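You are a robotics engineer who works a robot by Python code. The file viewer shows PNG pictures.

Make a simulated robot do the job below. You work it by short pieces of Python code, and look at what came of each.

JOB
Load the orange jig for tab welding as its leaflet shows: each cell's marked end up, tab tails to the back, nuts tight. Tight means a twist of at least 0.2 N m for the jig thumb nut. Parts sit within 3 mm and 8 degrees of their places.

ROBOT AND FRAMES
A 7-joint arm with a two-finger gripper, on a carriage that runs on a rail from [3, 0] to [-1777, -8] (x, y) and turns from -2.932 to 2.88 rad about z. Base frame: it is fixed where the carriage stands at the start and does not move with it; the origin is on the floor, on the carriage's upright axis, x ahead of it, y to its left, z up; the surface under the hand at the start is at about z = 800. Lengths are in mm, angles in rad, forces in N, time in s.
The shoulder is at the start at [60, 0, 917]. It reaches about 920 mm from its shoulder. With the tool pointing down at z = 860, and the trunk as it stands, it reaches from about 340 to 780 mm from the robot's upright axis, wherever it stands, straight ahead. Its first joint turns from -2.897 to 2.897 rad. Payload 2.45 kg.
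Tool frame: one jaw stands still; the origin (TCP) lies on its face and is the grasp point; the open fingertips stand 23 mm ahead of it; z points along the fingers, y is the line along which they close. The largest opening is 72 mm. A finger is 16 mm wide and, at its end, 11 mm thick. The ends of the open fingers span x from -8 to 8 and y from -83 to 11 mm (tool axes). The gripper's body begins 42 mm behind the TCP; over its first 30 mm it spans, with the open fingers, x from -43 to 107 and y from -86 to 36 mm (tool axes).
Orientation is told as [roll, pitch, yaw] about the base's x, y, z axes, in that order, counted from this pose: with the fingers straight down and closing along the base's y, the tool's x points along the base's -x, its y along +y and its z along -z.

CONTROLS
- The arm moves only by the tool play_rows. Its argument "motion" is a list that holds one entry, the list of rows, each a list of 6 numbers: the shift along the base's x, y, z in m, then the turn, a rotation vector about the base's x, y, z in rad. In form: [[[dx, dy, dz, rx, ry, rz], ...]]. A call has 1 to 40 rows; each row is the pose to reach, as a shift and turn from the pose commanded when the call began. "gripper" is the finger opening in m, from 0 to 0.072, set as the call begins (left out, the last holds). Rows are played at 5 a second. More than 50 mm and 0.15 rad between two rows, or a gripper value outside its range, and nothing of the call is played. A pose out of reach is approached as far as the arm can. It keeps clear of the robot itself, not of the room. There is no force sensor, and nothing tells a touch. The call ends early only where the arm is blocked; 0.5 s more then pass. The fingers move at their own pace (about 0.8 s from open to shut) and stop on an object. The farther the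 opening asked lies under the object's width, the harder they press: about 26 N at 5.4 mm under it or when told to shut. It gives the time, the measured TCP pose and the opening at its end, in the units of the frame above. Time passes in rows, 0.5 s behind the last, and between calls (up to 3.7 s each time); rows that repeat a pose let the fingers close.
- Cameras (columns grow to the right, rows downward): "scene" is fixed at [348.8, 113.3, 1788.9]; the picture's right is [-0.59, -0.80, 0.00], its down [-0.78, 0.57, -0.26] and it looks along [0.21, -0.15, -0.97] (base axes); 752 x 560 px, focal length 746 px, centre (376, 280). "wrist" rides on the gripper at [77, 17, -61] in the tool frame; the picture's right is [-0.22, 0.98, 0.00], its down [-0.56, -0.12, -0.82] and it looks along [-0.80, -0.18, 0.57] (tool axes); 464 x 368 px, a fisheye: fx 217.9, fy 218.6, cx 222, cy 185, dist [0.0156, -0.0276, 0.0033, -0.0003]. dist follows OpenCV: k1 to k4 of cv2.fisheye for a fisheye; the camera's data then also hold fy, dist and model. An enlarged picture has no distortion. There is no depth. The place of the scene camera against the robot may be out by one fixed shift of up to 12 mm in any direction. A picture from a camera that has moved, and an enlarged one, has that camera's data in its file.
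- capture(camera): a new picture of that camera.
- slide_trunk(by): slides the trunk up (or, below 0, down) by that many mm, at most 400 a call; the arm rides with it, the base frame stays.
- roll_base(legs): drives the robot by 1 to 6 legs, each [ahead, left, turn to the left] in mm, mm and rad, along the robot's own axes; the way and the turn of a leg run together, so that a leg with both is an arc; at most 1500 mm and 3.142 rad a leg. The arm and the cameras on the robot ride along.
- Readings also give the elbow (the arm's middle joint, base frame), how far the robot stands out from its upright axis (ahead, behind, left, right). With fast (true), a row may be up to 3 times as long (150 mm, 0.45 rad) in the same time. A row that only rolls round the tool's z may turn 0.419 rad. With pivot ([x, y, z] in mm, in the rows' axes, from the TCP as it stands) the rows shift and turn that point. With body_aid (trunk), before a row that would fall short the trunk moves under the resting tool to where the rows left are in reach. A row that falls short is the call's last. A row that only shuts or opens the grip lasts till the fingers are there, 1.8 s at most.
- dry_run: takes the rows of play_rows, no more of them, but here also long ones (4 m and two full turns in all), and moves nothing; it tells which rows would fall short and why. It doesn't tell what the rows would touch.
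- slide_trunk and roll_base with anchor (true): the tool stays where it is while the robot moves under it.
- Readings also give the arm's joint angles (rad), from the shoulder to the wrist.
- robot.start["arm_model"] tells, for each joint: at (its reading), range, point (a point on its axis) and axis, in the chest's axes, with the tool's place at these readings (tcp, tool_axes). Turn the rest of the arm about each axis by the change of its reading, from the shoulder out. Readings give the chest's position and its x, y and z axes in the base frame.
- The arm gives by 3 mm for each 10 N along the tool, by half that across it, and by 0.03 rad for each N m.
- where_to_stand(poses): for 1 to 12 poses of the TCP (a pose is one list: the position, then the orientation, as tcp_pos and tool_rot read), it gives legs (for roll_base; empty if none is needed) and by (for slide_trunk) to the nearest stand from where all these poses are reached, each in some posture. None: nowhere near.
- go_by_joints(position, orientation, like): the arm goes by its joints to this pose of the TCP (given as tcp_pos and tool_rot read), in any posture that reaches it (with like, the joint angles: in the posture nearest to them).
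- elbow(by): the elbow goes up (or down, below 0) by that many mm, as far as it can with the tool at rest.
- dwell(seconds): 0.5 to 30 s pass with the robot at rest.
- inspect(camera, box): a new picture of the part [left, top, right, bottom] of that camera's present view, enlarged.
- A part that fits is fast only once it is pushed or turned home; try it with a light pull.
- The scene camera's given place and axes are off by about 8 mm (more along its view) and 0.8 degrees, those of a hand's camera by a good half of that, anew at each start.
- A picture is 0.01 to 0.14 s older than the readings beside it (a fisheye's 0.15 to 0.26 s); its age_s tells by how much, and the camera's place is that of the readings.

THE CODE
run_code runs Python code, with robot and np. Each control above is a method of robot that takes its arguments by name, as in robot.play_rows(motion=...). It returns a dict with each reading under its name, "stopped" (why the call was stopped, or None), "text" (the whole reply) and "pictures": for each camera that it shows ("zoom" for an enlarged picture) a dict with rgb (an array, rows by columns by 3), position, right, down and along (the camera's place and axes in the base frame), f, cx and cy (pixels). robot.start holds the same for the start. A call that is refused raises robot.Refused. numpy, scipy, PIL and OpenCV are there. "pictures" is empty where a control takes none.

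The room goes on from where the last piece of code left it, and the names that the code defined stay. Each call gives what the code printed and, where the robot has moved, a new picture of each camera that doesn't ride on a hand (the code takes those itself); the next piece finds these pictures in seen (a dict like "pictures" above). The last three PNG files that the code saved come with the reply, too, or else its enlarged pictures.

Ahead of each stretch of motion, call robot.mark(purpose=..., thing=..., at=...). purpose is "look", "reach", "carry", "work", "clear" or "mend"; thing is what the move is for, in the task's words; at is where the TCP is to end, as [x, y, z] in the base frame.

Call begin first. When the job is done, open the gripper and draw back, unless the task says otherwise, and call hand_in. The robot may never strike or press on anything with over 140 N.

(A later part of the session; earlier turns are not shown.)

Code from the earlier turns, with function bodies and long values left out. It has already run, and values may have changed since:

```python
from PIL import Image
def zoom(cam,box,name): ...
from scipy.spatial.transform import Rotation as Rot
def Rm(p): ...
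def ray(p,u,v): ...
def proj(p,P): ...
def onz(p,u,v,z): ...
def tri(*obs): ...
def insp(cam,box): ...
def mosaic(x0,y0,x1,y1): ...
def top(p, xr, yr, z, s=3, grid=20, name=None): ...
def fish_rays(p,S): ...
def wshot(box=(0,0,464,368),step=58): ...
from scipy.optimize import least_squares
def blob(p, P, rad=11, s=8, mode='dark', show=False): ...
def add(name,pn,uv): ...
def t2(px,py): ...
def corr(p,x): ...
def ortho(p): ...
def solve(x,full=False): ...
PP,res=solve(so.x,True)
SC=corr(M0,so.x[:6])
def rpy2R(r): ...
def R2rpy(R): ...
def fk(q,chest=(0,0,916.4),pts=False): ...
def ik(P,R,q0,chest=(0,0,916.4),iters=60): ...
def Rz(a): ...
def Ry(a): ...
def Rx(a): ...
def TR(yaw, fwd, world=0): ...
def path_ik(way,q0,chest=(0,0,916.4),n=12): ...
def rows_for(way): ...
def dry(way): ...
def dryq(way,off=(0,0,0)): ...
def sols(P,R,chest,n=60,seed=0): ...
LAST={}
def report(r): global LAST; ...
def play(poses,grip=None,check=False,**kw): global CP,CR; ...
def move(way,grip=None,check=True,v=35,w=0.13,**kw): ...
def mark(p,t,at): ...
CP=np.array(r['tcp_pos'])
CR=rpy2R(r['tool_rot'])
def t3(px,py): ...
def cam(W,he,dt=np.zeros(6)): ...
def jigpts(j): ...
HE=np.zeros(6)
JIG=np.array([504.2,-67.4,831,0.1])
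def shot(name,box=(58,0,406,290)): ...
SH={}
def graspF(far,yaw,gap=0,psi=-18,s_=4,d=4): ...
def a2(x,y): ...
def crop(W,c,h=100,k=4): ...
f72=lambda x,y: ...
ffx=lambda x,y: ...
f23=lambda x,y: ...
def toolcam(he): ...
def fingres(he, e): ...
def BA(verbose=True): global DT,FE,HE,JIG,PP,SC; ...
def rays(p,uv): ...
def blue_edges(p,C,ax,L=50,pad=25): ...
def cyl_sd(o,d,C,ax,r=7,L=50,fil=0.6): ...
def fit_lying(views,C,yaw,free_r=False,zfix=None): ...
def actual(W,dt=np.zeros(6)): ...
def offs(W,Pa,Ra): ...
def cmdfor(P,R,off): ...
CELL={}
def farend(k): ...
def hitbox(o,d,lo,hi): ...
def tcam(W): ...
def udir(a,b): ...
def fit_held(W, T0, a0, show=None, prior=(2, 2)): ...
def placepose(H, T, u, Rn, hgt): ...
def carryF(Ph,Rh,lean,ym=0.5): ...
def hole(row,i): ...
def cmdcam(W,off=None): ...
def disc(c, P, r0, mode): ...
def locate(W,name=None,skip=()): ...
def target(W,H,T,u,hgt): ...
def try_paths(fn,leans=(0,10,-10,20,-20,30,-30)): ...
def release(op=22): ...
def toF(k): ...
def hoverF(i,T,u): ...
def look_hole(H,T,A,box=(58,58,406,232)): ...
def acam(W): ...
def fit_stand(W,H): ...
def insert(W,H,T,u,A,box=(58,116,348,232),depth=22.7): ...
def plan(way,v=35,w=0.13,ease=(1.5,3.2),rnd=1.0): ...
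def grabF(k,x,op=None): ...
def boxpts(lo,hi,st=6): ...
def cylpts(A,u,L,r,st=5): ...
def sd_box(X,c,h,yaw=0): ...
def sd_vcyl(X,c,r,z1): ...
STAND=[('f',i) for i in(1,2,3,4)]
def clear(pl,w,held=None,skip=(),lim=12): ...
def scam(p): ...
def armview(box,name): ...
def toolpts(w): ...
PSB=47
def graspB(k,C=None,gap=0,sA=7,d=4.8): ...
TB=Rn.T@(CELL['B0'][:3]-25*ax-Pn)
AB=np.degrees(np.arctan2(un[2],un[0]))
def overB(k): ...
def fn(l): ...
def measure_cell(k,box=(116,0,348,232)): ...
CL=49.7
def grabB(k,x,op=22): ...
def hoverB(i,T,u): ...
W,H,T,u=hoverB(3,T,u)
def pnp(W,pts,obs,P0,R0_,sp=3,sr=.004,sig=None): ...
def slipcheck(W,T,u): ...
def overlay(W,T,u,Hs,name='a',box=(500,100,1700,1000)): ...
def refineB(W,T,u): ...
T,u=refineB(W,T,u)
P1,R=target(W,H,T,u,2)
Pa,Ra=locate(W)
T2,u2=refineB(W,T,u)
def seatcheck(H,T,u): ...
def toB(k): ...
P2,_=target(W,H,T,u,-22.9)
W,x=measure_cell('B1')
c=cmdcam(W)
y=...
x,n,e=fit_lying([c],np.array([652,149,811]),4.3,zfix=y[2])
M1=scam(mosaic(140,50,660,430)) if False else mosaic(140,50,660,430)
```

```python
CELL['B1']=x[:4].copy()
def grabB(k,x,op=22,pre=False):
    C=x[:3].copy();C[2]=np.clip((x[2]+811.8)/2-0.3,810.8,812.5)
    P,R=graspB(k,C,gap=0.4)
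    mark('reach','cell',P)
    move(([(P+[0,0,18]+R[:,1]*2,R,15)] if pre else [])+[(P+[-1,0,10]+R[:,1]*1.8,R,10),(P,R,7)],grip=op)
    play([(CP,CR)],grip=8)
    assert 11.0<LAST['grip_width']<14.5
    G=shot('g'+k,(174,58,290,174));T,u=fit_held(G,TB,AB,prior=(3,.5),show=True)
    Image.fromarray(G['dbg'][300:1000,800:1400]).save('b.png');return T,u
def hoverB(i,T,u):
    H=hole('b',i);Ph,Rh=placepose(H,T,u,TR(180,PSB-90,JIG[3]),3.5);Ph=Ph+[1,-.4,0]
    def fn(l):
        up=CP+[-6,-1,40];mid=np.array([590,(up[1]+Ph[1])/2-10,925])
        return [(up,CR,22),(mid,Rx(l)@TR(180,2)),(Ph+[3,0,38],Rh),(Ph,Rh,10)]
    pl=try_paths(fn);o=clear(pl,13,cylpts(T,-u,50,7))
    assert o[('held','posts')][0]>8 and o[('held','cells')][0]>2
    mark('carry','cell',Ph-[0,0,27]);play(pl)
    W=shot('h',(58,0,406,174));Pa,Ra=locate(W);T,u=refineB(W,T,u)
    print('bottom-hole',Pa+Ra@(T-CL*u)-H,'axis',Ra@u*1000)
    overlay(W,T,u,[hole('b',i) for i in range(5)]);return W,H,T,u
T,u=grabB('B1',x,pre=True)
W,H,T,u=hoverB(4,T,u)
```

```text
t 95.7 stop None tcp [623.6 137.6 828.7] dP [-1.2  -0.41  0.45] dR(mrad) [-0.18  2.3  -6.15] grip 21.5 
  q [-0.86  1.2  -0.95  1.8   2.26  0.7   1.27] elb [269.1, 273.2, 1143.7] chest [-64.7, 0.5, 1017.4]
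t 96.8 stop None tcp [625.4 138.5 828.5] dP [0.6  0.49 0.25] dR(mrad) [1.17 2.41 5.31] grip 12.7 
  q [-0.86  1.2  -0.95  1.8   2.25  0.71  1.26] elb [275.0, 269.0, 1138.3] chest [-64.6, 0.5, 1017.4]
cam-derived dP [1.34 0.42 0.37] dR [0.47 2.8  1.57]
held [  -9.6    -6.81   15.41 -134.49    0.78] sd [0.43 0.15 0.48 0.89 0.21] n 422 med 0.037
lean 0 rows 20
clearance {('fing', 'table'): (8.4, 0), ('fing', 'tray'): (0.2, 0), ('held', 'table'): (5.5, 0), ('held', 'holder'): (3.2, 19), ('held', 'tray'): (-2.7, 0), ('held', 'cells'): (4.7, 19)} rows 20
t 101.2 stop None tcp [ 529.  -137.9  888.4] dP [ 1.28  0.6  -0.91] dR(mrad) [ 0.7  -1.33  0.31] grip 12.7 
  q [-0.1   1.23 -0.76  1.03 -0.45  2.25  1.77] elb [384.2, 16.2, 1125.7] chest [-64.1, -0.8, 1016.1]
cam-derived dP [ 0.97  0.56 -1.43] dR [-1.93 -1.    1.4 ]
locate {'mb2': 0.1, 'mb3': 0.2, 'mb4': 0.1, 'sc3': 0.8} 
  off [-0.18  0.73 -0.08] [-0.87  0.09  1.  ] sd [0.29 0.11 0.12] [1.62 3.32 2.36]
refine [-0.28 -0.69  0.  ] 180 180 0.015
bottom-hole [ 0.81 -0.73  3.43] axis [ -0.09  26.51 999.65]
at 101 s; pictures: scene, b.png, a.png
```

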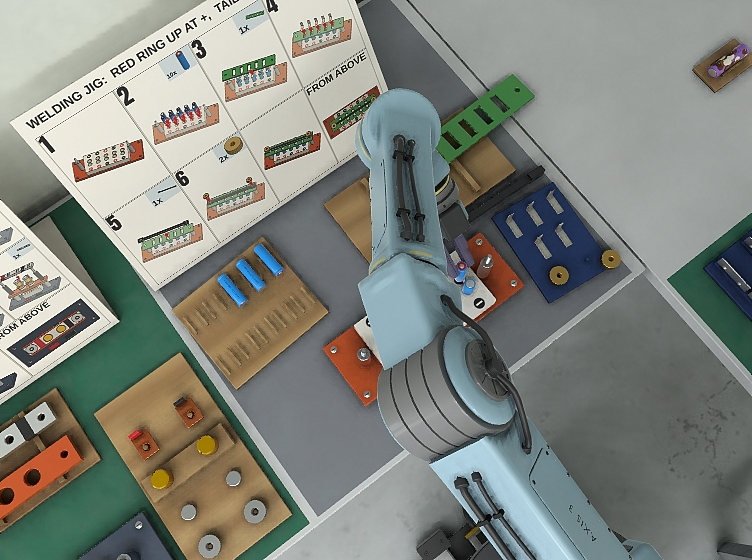

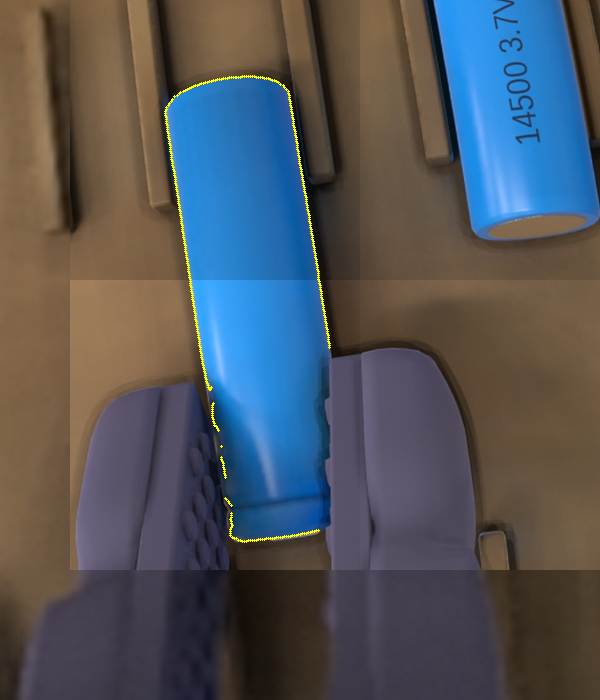

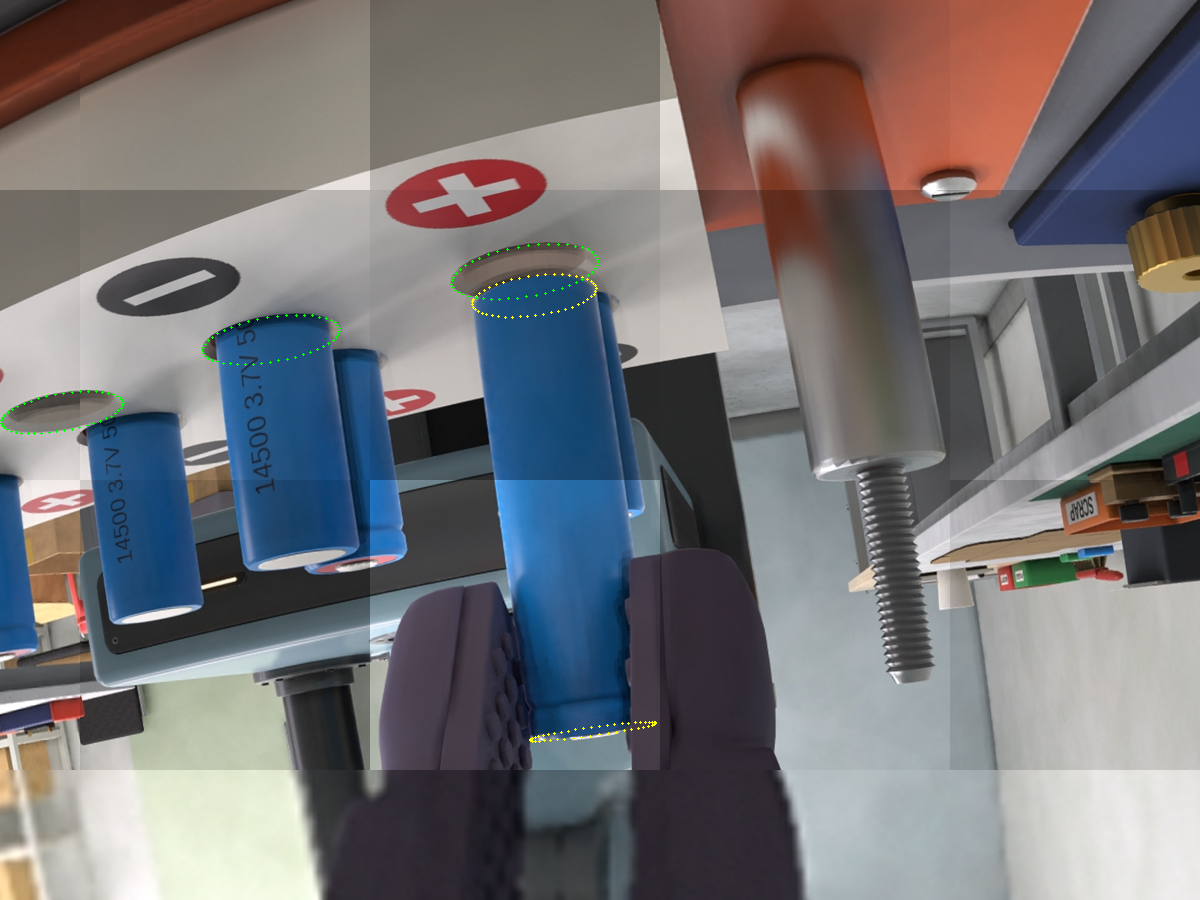

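```python
def insertB(W,H,T,u,depth=23.2):
    P1,R=target(W,H,T,u,1.5);P2,_=target(W,H,T,u,-depth)
    move([(P1,R,2),(P1-[0,0,4],R,3),(P2,R,7)],check=False,w=.03)
    seatcheck(H,T,u)
insertB(W,H,T,u);STAND.append(('b',4))
release(17.5)
toB('B2')
W,x=measure_cell('B2')
```

```text
t 103.1 stop None tcp [ 527.6 -138.7  863.5] dP [0.69 0.5  0.99] dR(mrad) [ 0.64 -2.23  0.57] grip 12.7 
  q [-0.09  1.26 -0.75  1.03 -0.4   2.22  1.79] elb [392.1, 11.3, 1112.8] chest [-64.6, -0.7, 1016.2]
cam-derived dP [ 0.6  -0.12  1.13] dR [-1.13 -0.91  0.39]
locate {'mb2': 0.1, 'mb3': 0.2, 'mb4': 0.1, 'sc1': 1.1} 
  off [-0.8   0.76  0.97] [-3.34 -0.8  -0.24] sd [0.26 0.08 0.08] [1.24 3.98 2.54]
refine [-0.01 -0.8   0.  ] 86 90 0.018
seat [ -0.56  -0.16 -22.19] axis [ -0.9    4.27 999.99]
t 103.8 stop None tcp [ 527.1 -140.1  861.4] dP [ 0.19 -0.9  -1.11] dR(mrad) [ 0.64 -2.23  0.57] grip 17.9 
  q [-0.09  1.26 -0.75  1.03 -0.4   2.21  1.79] elb [390.3, 8.5, 1110.7] chest [-64.2, -0.8, 1016.1]
lean 0 rows 20
clearance {('fing', 'holder'): (9.2, 0), ('fing', 'posts'): (9.4, 0), ('fing', 'cells'): (0.9, 0), ('body', 'wood'): (3.6, 0), ('body', 'plate'): (4.2, 0)} rows 20
t 108.4 stop None tcp [650.9 106.9 849.1] dP [-0.83 -0.82  0.56] dR(mrad) [0.51 2.35 2.15] grip 17.9 
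  q [-0.7   1.1  -0.81  1.73  2.23  0.6   1.18] elb [295.7, 221.2, 1178.9] chest [-64.9, -0.1, 1016.8]
cam-derived dP [ 1.47 -0.02 -0.14] dR [ 0.35  0.47 -0.31]
B2 seen [685.96 119.1  811.02   4.24] vs [ 1.64 -0.09 -0.78 -0.07] [268] 0.01587107933571763
at 108 s; pictures: scene, b.png, a.png
```

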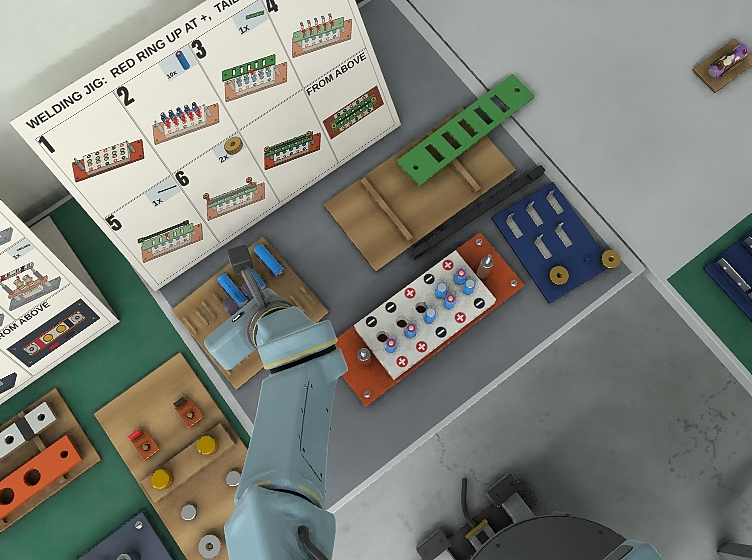

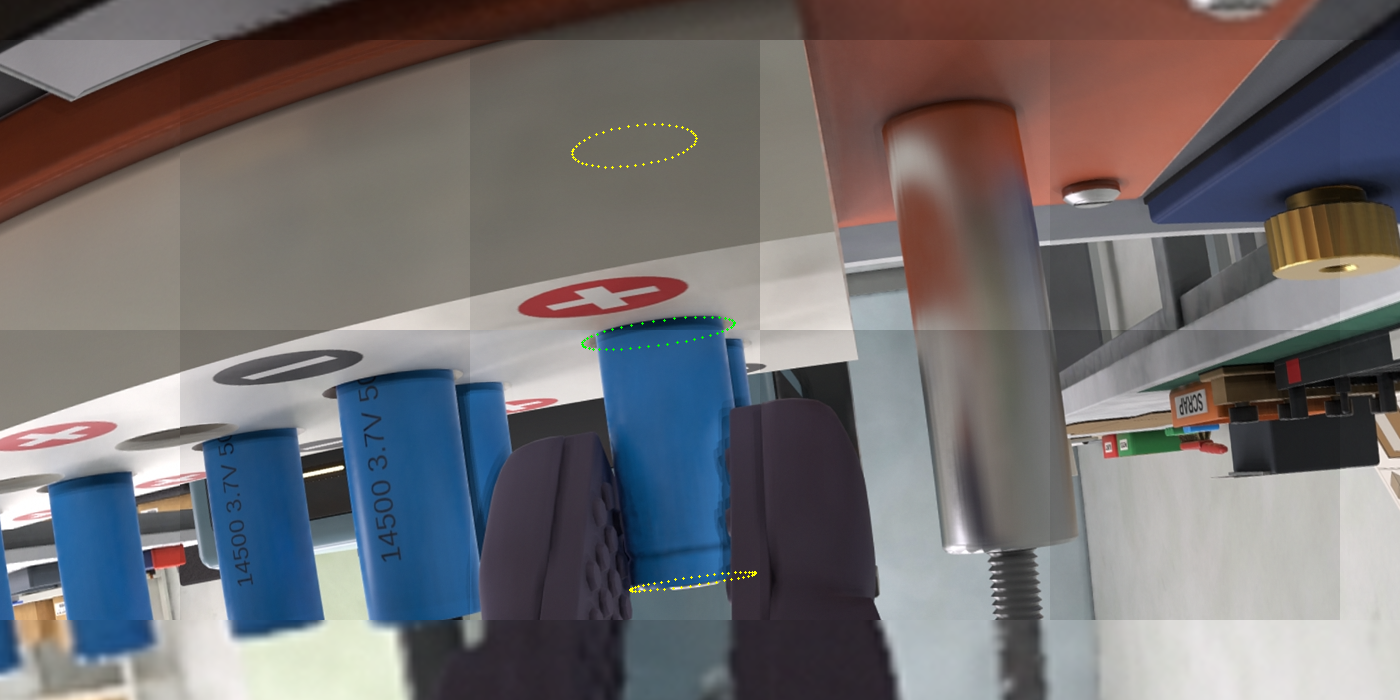

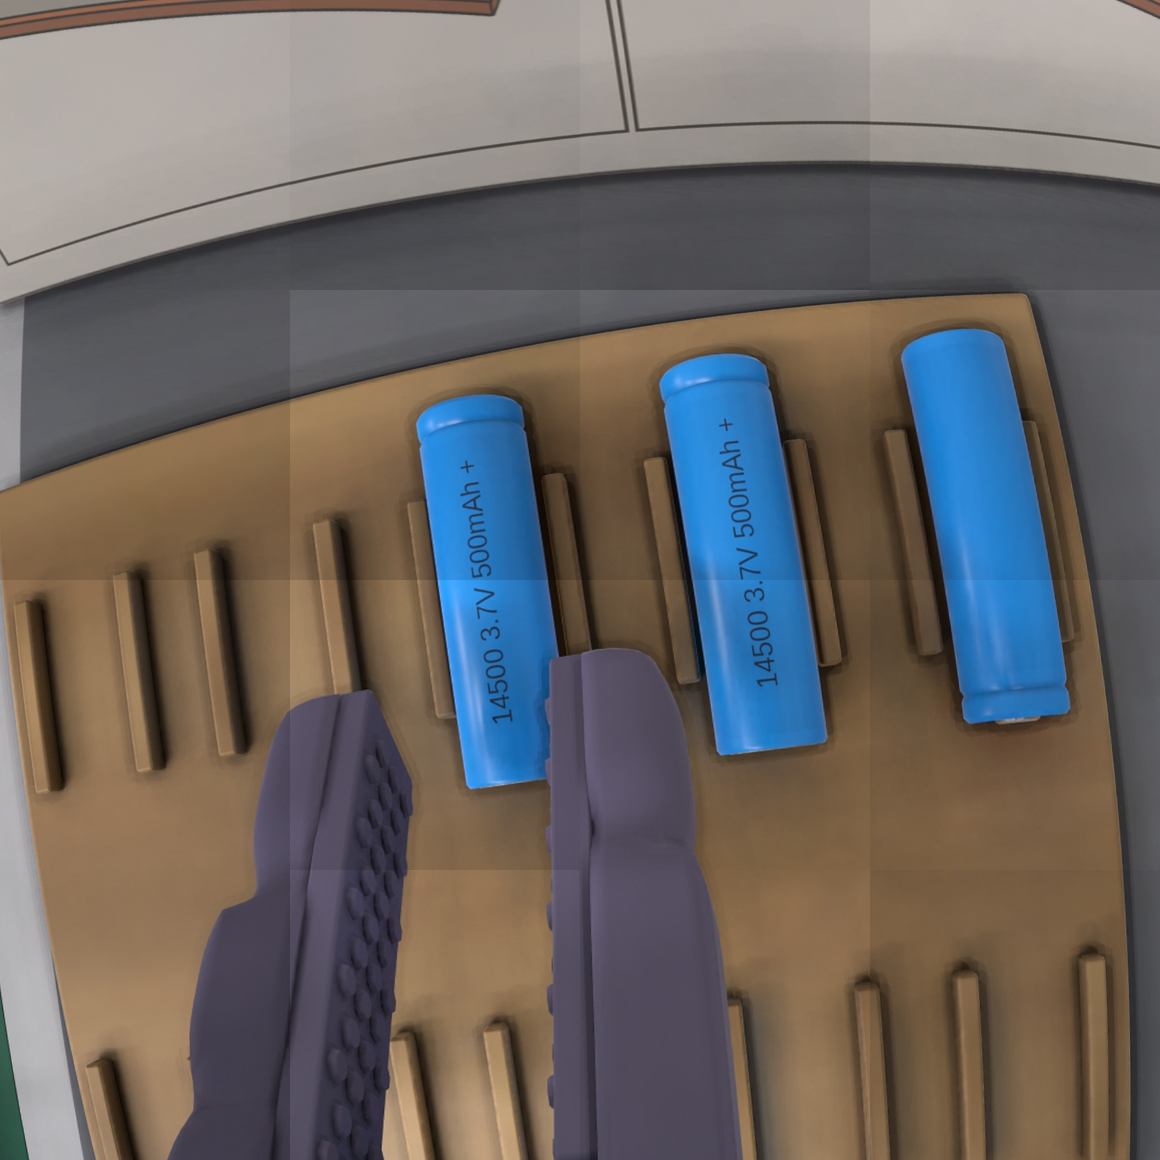

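```python
T,u=grabB('B2',x);u[1]=-0.005
W,H,T,u=hoverB(1,T,u)
```

```text
t 109.7 stop None tcp [656.9 108.4 826.8] dP [-0.33 -1.12 -1.05] dR(mrad) [-0.7   0.25 -0.32] grip 21.5 
  q [-0.7   1.15 -0.81  1.7   2.26  0.61  1.18] elb [304.5, 224.3, 1160.7] chest [-65.0, -0.1, 1016.8]
t 110.8 stop None tcp [656.7 108.7 826.6] dP [-0.53 -0.82 -1.25] dR(mrad) [ 2.91 -2.49 -0.66] grip 13.0 
  q [-0.7   1.15 -0.81  1.7   2.27  0.62  1.17] elb [304.5, 224.3, 1160.7] chest [-65.0, -0.1, 1016.9]
cam-derived dP [ 0.08 -0.74  0.64] dR [ 1.1  -1.36 -1.73]
held [  -9.06   -6.81   14.79 -132.6     0.86] sd [0.34 0.12 0.37 0.64 0.16] n 443 med 0.018
lean 0 rows 20
clearance {('fing', 'table'): (8.0, 0), ('fing', 'tray'): (-0.2, 0), ('held', 'table'): (5.6, 0), ('held', 'holder'): (3.2, 19), ('held', 'tray'): (-2.6, 0), ('held', 'cells'): (4.9, 19)} rows 20
t 115.3 stop None tcp [528.1 -42.  888.9] dP [ 1.91  0.61 -0.85] dR(mrad) [-1.47  0.97 -3.4 ] grip 13.0 
  q [-0.24  1.15 -0.67  1.15 -0.35  2.16  1.97] elb [372.5, 66.4, 1155.0] chest [-64.8, -0.1, 1016.8]
cam-derived dP [ 1.95 -0.01 -0.23] dR [-1.5   0.95 -2.86]
locate {'mb0': 0.1, 'mb1': 0.4, 'mb2': 0.4, 'mb3': 0.2, 'mb4': 0.3} 
  off [0.19 0.64 1.28] [ 0.36  0.45 -3.68] sd [0.25 0.08 0.06] [0.98 3.99 1.63]
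refine [0.13 0.37 0.19] 273 275 0.017
bottom-hole [1.51 0.99 4.98] axis [ -5.96 -16.37 999.85]
at 115 s; pictures: scene, b.png, a.png
```

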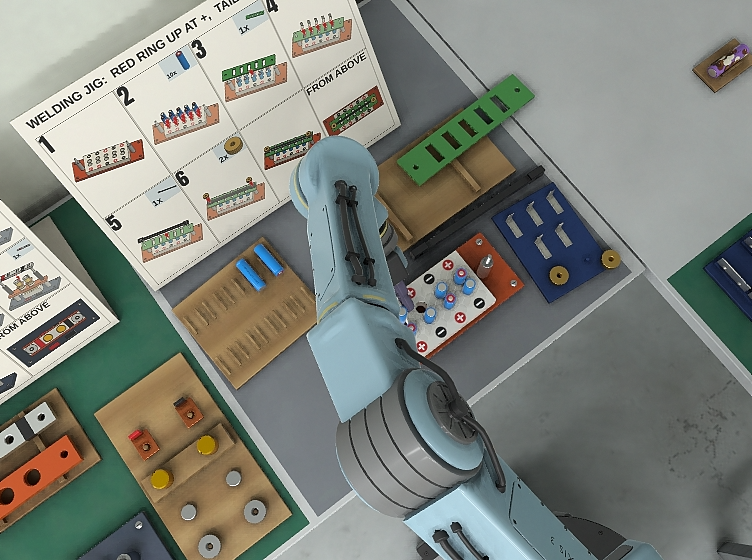

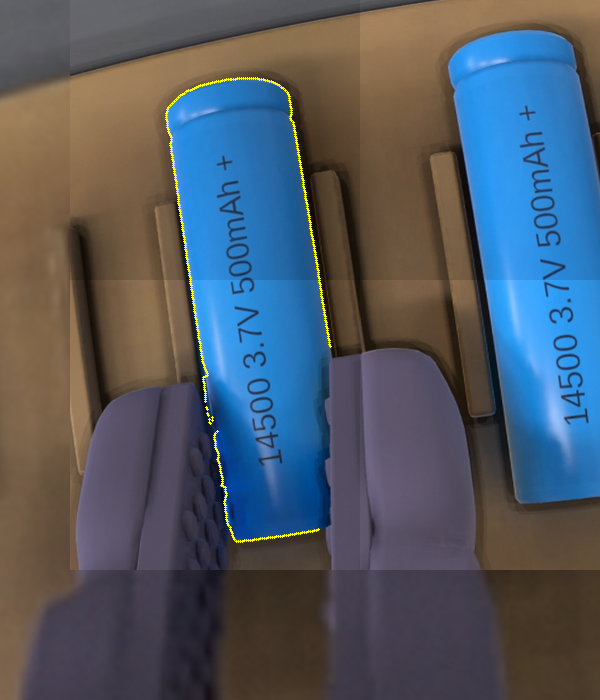

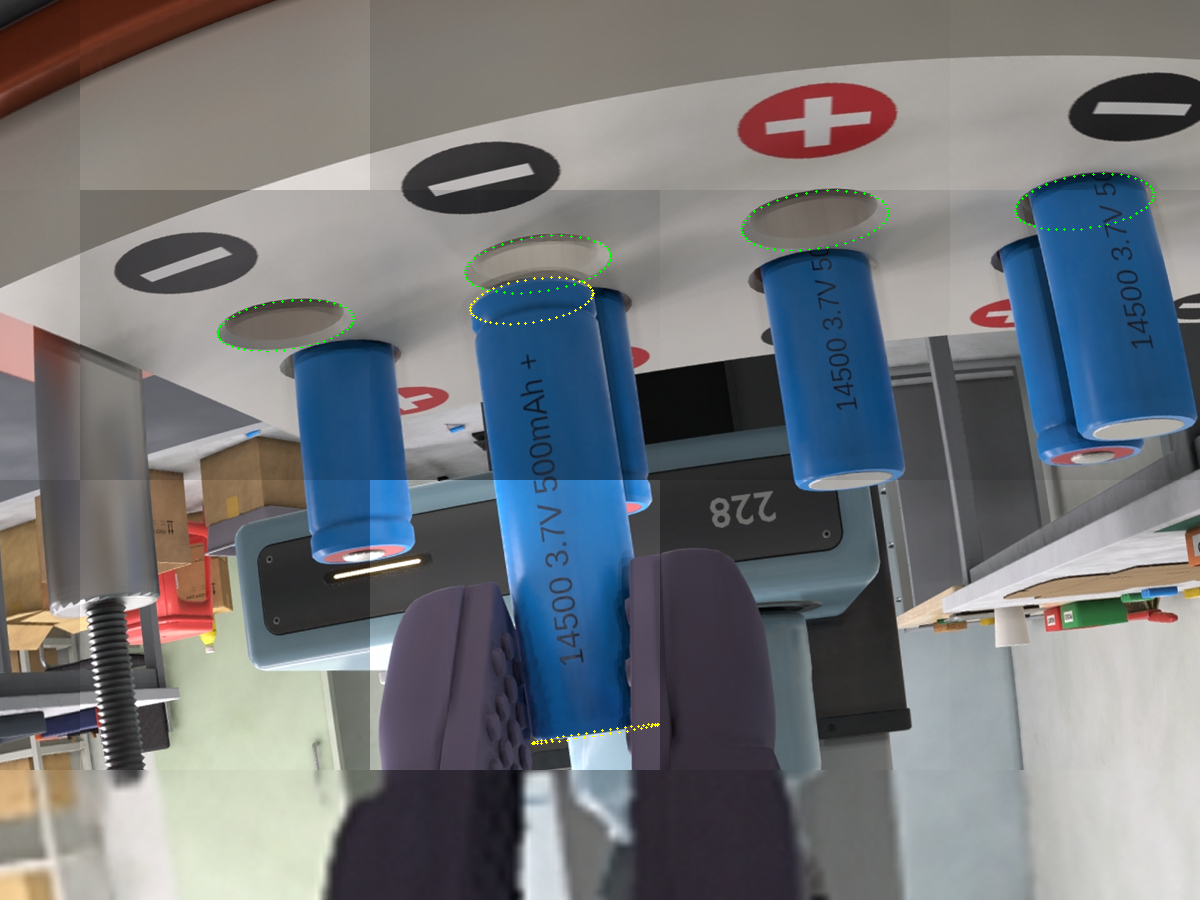

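```python
insertB(W,H,T,u);STAND.append(('b',1))
release(18)
toB('B3')
W,x=measure_cell('B3')
```

```text
t 117.2 stop None tcp [526.8 -42.9 864.2] dP [ 1.79 -0.19  2.62] dR(mrad) [2.34 1.97 0.07] grip 13.0 
  q [-0.25  1.19 -0.68  1.15 -0.31  2.11  2.  ] elb [380.2, 71.9, 1140.8] chest [-65.2, -0.1, 1017.0]
cam-derived dP [ 1.1  -0.98  2.15] dR [1.82 0.49 1.8 ]
few []
Traceback (most recent call last):
  File "code26", line 39, in locate
    Pa,Ra,e,sd=pnp(W,np.array([ref[n] for n in ns]),np.array([ob[n] for n in ns]),*W['cmd'],sig=np.array([0.6 if n[0]=='m' else 2.5 for n in ns]))
               ~~~^^^^^^^^^^^^^^^^^^^^^^^^^^^^^^^^^^^^^^^^^^^^^^^^^^^^^^^^^^^^^^^^^^^^^^^^^^^^^^^^^^^^^^^^^^^^^^^^^^^^^^^^^^^^^^^^^^^^^^^^^^^^^^^^
  File "code41", line 7, in pnp
    o=least_squares(f,np.zeros(6),x_scale=[1,1,1,.01,.01,.01],loss='soft_l1',f_scale=2)
  File "code41", line 5, in f
    c=cam(dict(W,tool=(P0,R0_)),HE,x);e=(proj(c,pts)-obs)/(0.6 if sig is None else sig[:,None])
                                         ~~~~^^^^^^^
  File "code6", line 15, in proj
    c=(np.asarray(P,float)-p['position'])@Rm(p).T
       ~~~~~~~~~~~~~~~~~~~^~~~~~~~~~~~~~
ValueError: operands could not be broadcast together with shapes (0,) (3,)
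at 117 s; pictures: scene, 747_zoom.png, 748_zoom.png, 749_zoom.png
```

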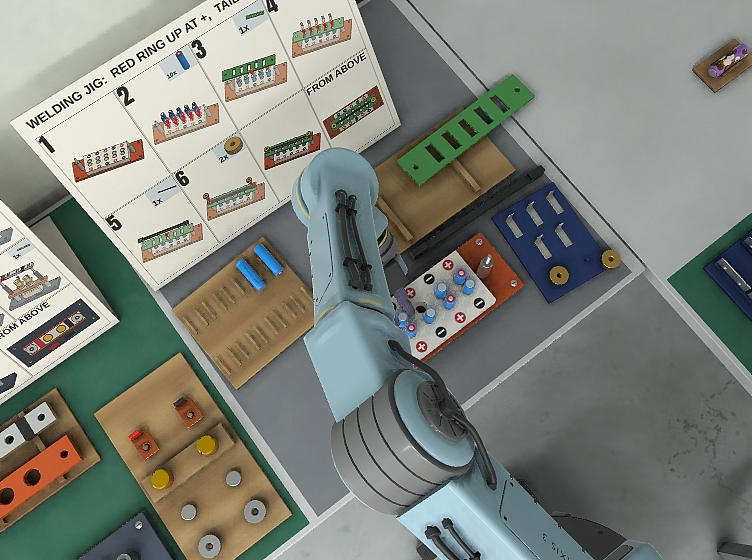

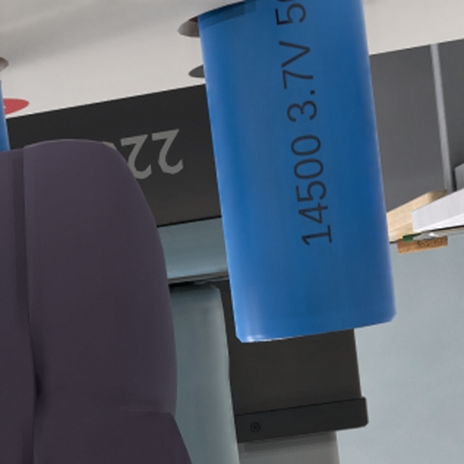

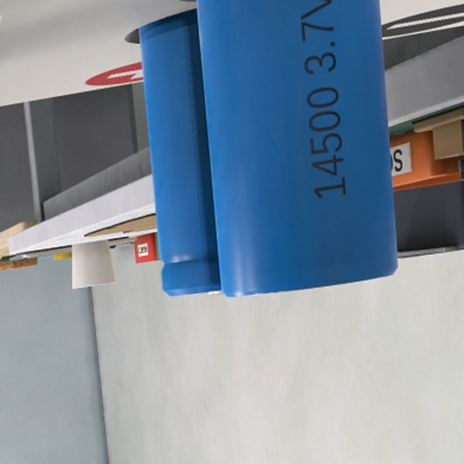

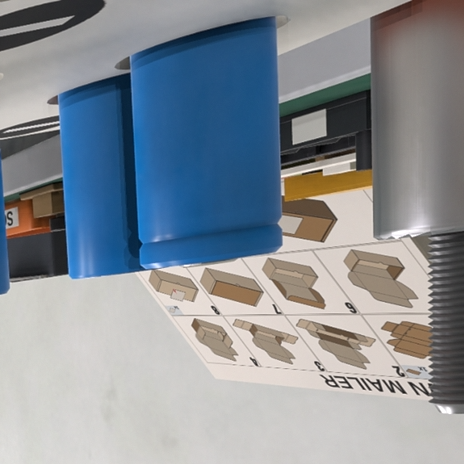

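```python
def locate(W,name=None,skip=(),init=None):
    ref=jigpts(JIG);ref.update({k:PP[k] for k in('sc0','sc1','sc2','sc3')})
    def find(Pa,Ra,thr):
        c=cam(dict(W,tool=(Pa,Ra)),HE);ob={}
        for n,P in ref.items():
            if n in skip: continue
            uv=proj(c,P)
            if not(30<uv[0]<2290 and 30<uv[1]<1810): continue
            r=disc(c,P,7.5 if n[0]=='m' else 4.45,'mark' if n[0]=='m' else 'screw')
            if r is not None and r[2]>(thr if n[0]=='m' else 0.6): ob[n]=proj(c,r[0])
        return ob
    Pa,Ra=W['cmd'];Pa=(Pa+W['tool'][0])/2;best=None
    for dz in(0,.8,-.8,1.6,-1.6,2.4):
        ob=find(Pa+[0,0,dz],Ra,0.6)
        if best is None or len(ob)>len(best): best=ob
        if len(ob)>=5: break
    ob=best
    for it in range(3):
        ns=list(ob)
        Pa,Ra,e,sd=pnp(W,np.array([ref[n] for n in ns]),np.array([ob[n] for n in ns]),*W['cmd'],sig=np.array([0.6 if n[0]=='m' else 2.5 for n in ns]))
        if it<2: ob=find(Pa,Ra,0.6 if it==0 else 0.85)
    W['act']=(Pa,Ra);W['ob']=ob
    print('locate',{n:round(float(np.linalg.norm(v)),1) for n,v in zip(ns,e)},'\n  off',Pa-W['cmd'][0],1000*Rot.from_matrix(Ra@W['cmd'][1].T).as_rotvec(),'sd',sd[:3],sd[3:]*1000)
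    return Pa,Ra
W=SH['s'];Pa,Ra=locate(W);T2,u2=refineB(W,T,u)
e=Pa+Ra@(T2-CL*u2)-H;print('seat',e,'axis',Ra@u2*1000)
overlay(W,T,u,[H],'b',(400,250,1800,950))
```

```text
locate {'mb0': 0.2, 'mb1': 0.3, 'mb2': 0.2, 'mb3': 0.1, 'mb4': 0.1} 
  off [-0.08  0.37  2.82] [1.48 0.59 0.16] sd [0.15 0.04 0.05] [0.66 4.   1.53]
refine [-0.09  0.14  0.  ] 95 99 0.013
seat [ -0.3   -0.38 -21.65] axis [   0.11    2.77 1000.  ]
at 117 s; pictures: b.png
```

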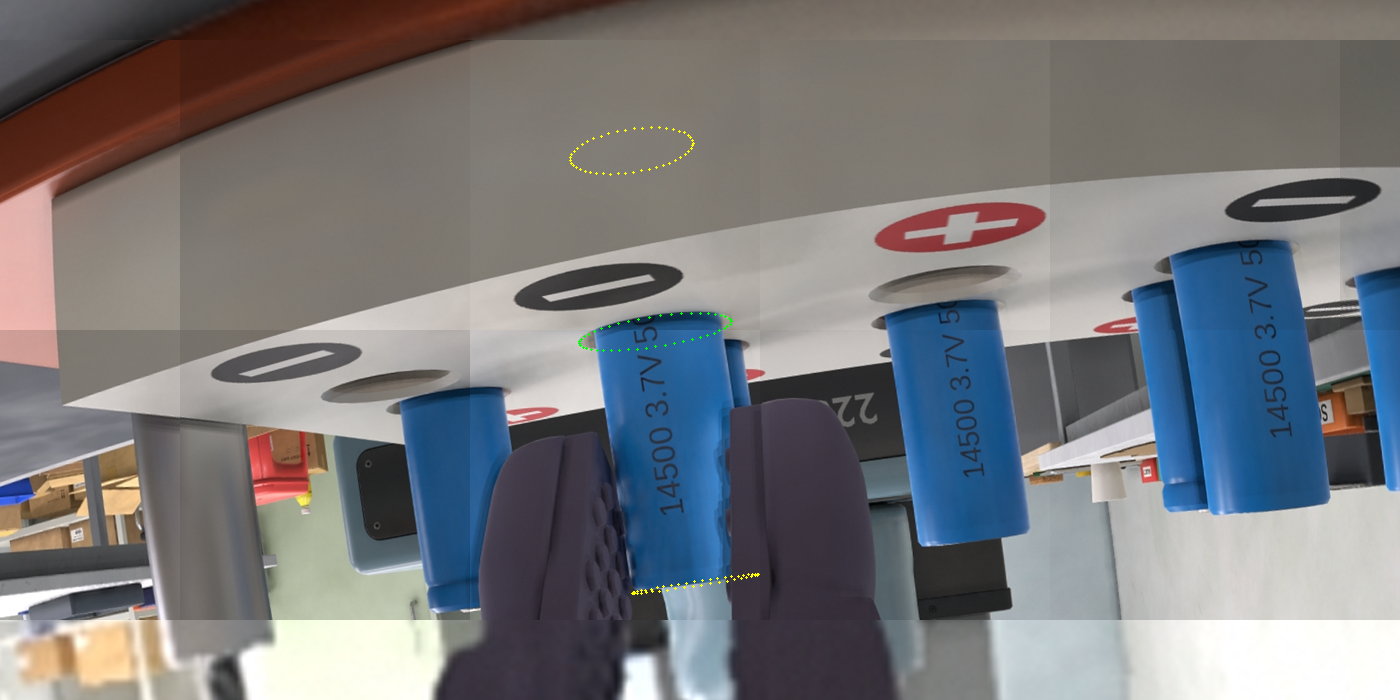

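```python
for k in(('f',0),('f',2),('b',3),('b',4)): print(k,fit_stand(W,hole(*k)))
STAND.append(('b',1))
release(18)
toB('B3')
W,x=measure_cell('B3')
```

```text
('f', 0) (array([ -0.43,  -0.22, 859.06]), np.int64(162))
('f', 2) (array([ -0.58,  -0.43, 859.58]), np.int64(283))
('b', 3) (array([ -0.08,  -0.63, 859.53]), np.int64(219))
('b', 4) (array([ -0.17,  -0.38, 859.08]), np.int64(251))
t 117.9 stop None tcp [526.4 -42.1 861.2] dP [ 1.39  0.61 -0.38] dR(mrad) [3.81 1.98 0.71] grip 17.7 
  q [-0.25  1.2  -0.68  1.16 -0.3   2.11  2.  ] elb [378.0, 72.9, 1137.9] chest [-64.8, -0.1, 1016.8]
lean 0 rows 19
clearance {('fing', 'holder'): (7.9, 0), ('fing', 'cells'): (0.6, 0), ('body', 'wood'): (6.8, 0)} rows 19
t 122.2 stop None tcp [654.2  76.  847. ] dP [ 0.05  0.2  -1.54] dR(mrad) [-1.09  5.24  0.02] grip 17.7 
  q [-0.56  1.03 -0.67  1.74  2.29  0.56  1.  ] elb [313.7, 172.7, 1199.1] chest [-64.9, 0.0, 1016.8]
cam-derived dP [ 0.43 -0.23 -0.77] dR [-4.05  4.93 -1.85]
B3 seen [687.5   87.56 809.97   4.42] vs [ 0.78  0.27 -1.83  0.08] [264] 0.020674440280400552
at 122 s; pictures: scene, a.png
```

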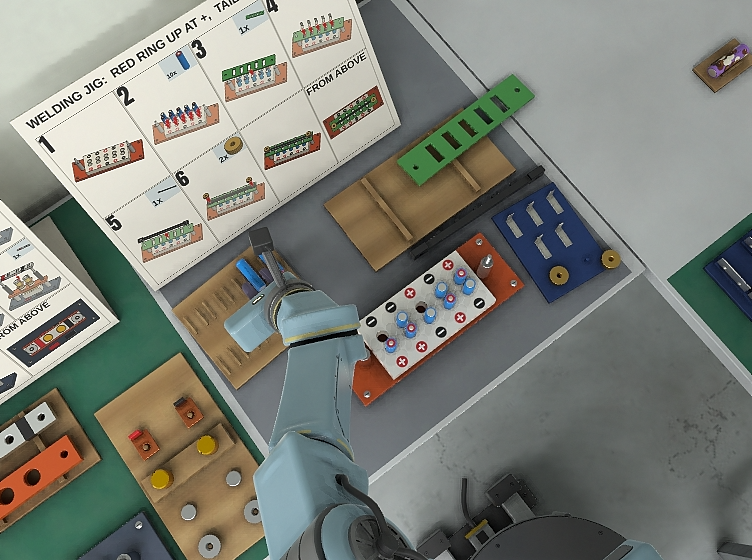

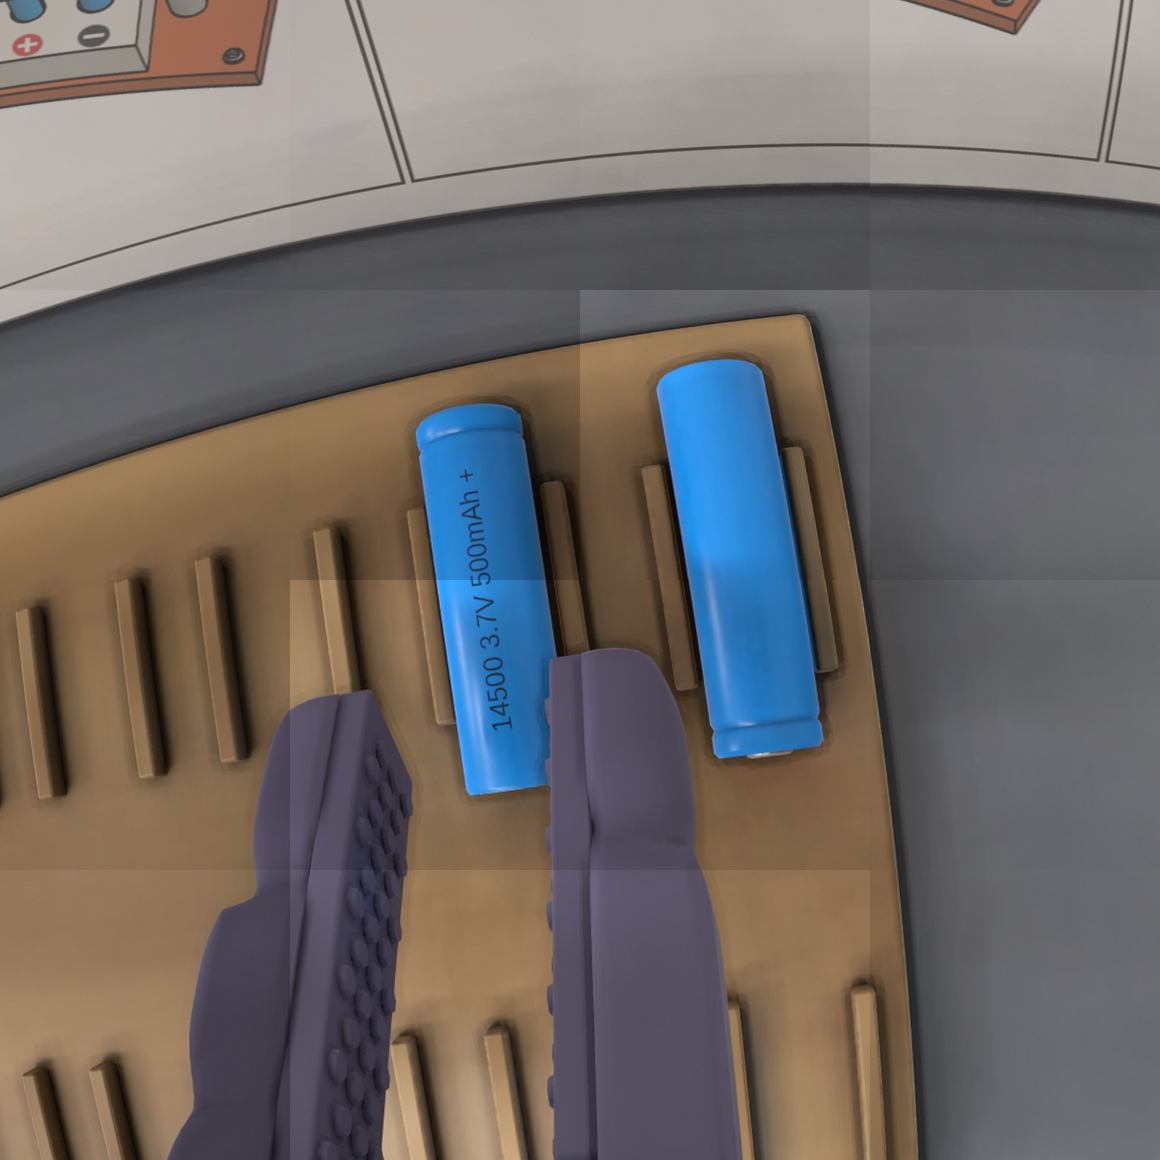

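```python
T,u=grabB('B3',x);u[1]=0.0
W,H,T,u=hoverB(0,T,u)
```

```text
t 123.5 stop None tcp [658.8  78.  828.4] dP [0.02 0.04 0.86] dR(mrad) [-0.93  3.24 -1.98] grip 21.5 
  q [-0.56  1.08 -0.67  1.71  2.32  0.57  0.99] elb [322.1, 179.5, 1182.3] chest [-65.0, -0.1, 1016.9]
t 124.7 stop None tcp [659.   77.9 828.1] dP [ 0.22 -0.06  0.56] dR(mrad) [ 0.43  3.35 -0.52] grip 12.7 
  q [-0.56  1.08 -0.67  1.71  2.32  0.58  0.99] elb [324.0, 178.5, 1180.0] chest [-65.0, -0.1, 1016.8]
cam-derived dP [ 0.1  -0.24  0.12] dR [-3.58  2.93 -2.35]
held [  -8.59   -6.97   15.   -133.13   -1.04] sd [0.25 0.1  0.28 0.48 0.14] n 404 med 0.029
lean 0 rows 20
clearance {('fing', 'table'): (7.7, 0), ('fing', 'tray'): (-0.5, 0), ('fing', 'cells'): (11.8, 19), ('held', 'table'): (5.9, 0), ('held', 'holder'): (3.1, 19), ('held', 'tray'): (-2.3, 0), ('held', 'cells'): (4.0, 19)} rows 20
t 129.6 stop None tcp [526.1 -10.6 890.2] dP [0.14 0.12 0.44] dR(mrad) [-2.16  1.19 -2.86] grip 12.7 
  q [-0.25  1.13 -0.57  1.14 -0.42  2.19  2.05] elb [370.8, 77.9, 1161.7] chest [-64.9, -0.0, 1015.7]
cam-derived dP [ 1.09  0.98 -0.38] dR [-4.34  0.64  0.44]
locate {'mb0': 0.2, 'mb1': 0.2, 'mb2': 0.2, 'mb3': 0.1, 'sc0': 1.1} 
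  off [-0.6   0.43  0.2 ] [-1.84  0.68 -1.22] sd [0.28 0.08 0.08] [1.17 3.94 1.99]
refine [ 0.17 -0.42  0.03] 258 258 0.015
bottom-hole [-0.42 -0.58  3.74] axis [ 16.66   9.18 999.82]
at 130 s; pictures: scene, b.png, a.png
```

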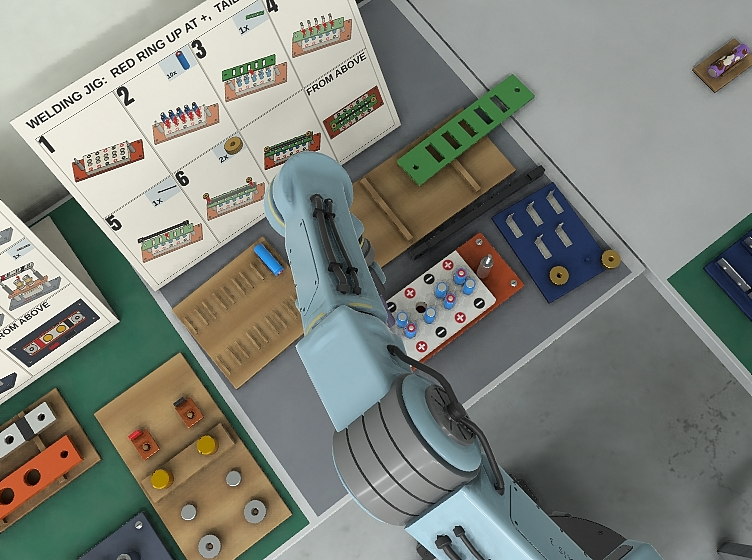

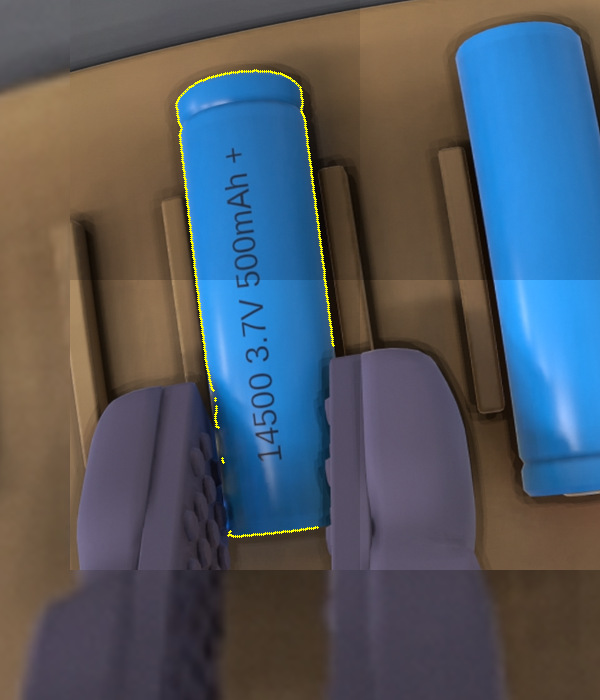

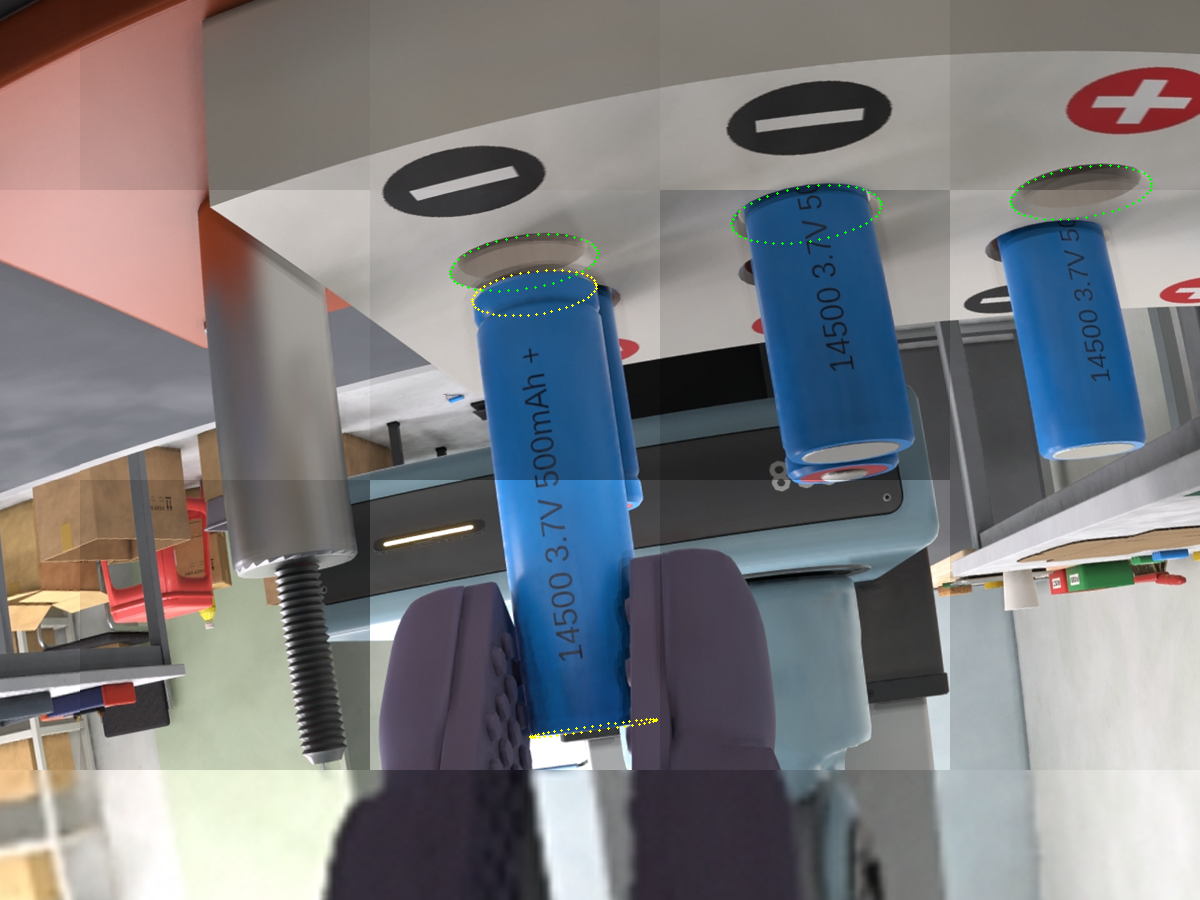

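```python
insertB(W,H,T,u,22.4);STAND.append(('b',0))
release(17.5)
toB('B4')
W,x=measure_cell('B4')
```

```text
t 131.3 stop None tcp [525.1 -10.5 865.6] dP [-0.38  0.14  1.75] dR(mrad) [ 2.58 -0.02 -2.93] grip 12.7 
  q [-0.25  1.16 -0.58  1.16 -0.34  2.11  2.09] elb [375.0, 77.0, 1147.3] chest [-65.0, -0.0, 1015.8]
cam-derived dP [ 0.52 -0.58  0.24] dR [ 0.75 -1.35 -0.09]
locate {'mb0': 0.2, 'mb1': 0.2, 'mb2': 0.1, 'mb3': 0.2, 'sc0': 0.3} 
  off [-0.79  0.56  1.01] [-2.77 -0.34  0.94] sd [0.2  0.05 0.06] [0.87 3.95 2.  ]
refine [-0.01 -0.43  0.  ] 96 101 0.012
seat [ -0.15   0.04 -21.61] axis [  -1.02    1.16 1000.  ]
t 131.9 stop None tcp [525.2 -10.2 863.7] dP [-0.28  0.44 -0.15] dR(mrad) [ 2.58 -0.02 -2.93] grip 17.5 
  q [-0.25  1.16 -0.58  1.16 -0.34  2.1   2.09] elb [372.0, 76.3, 1151.1] chest [-64.9, -0.0, 1015.7]
lean 0 rows 20
clearance {('fing', 'holder'): (10.3, 0), ('fing', 'posts'): (6.7, 0), ('fing', 'cells'): (0.3, 0), ('body', 'wood'): (8.0, 0)} rows 20
t 136.9 stop None tcp [658.4  42.9 848.6] dP [ 1.24 -0.95  0.06] dR(mrad) [-2.21  2.15 -5.75] grip 17.5 
  q [ 0.39  1.04  0.68  1.74  0.89 -0.6   2.15] elb [340.1, -113.6, 1198.1] chest [-64.3, 0.2, 1017.1]
cam-derived dP [ 0.69 -0.82 -1.59] dR [-2.68  0.63 -5.21]
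B4 seen [691.25  55.54 810.24   4.59] vs [ 1.51  0.17 -1.56  0.23] [266] 0.018936438673896716
at 137 s; pictures: scene, b.png, a.png
```

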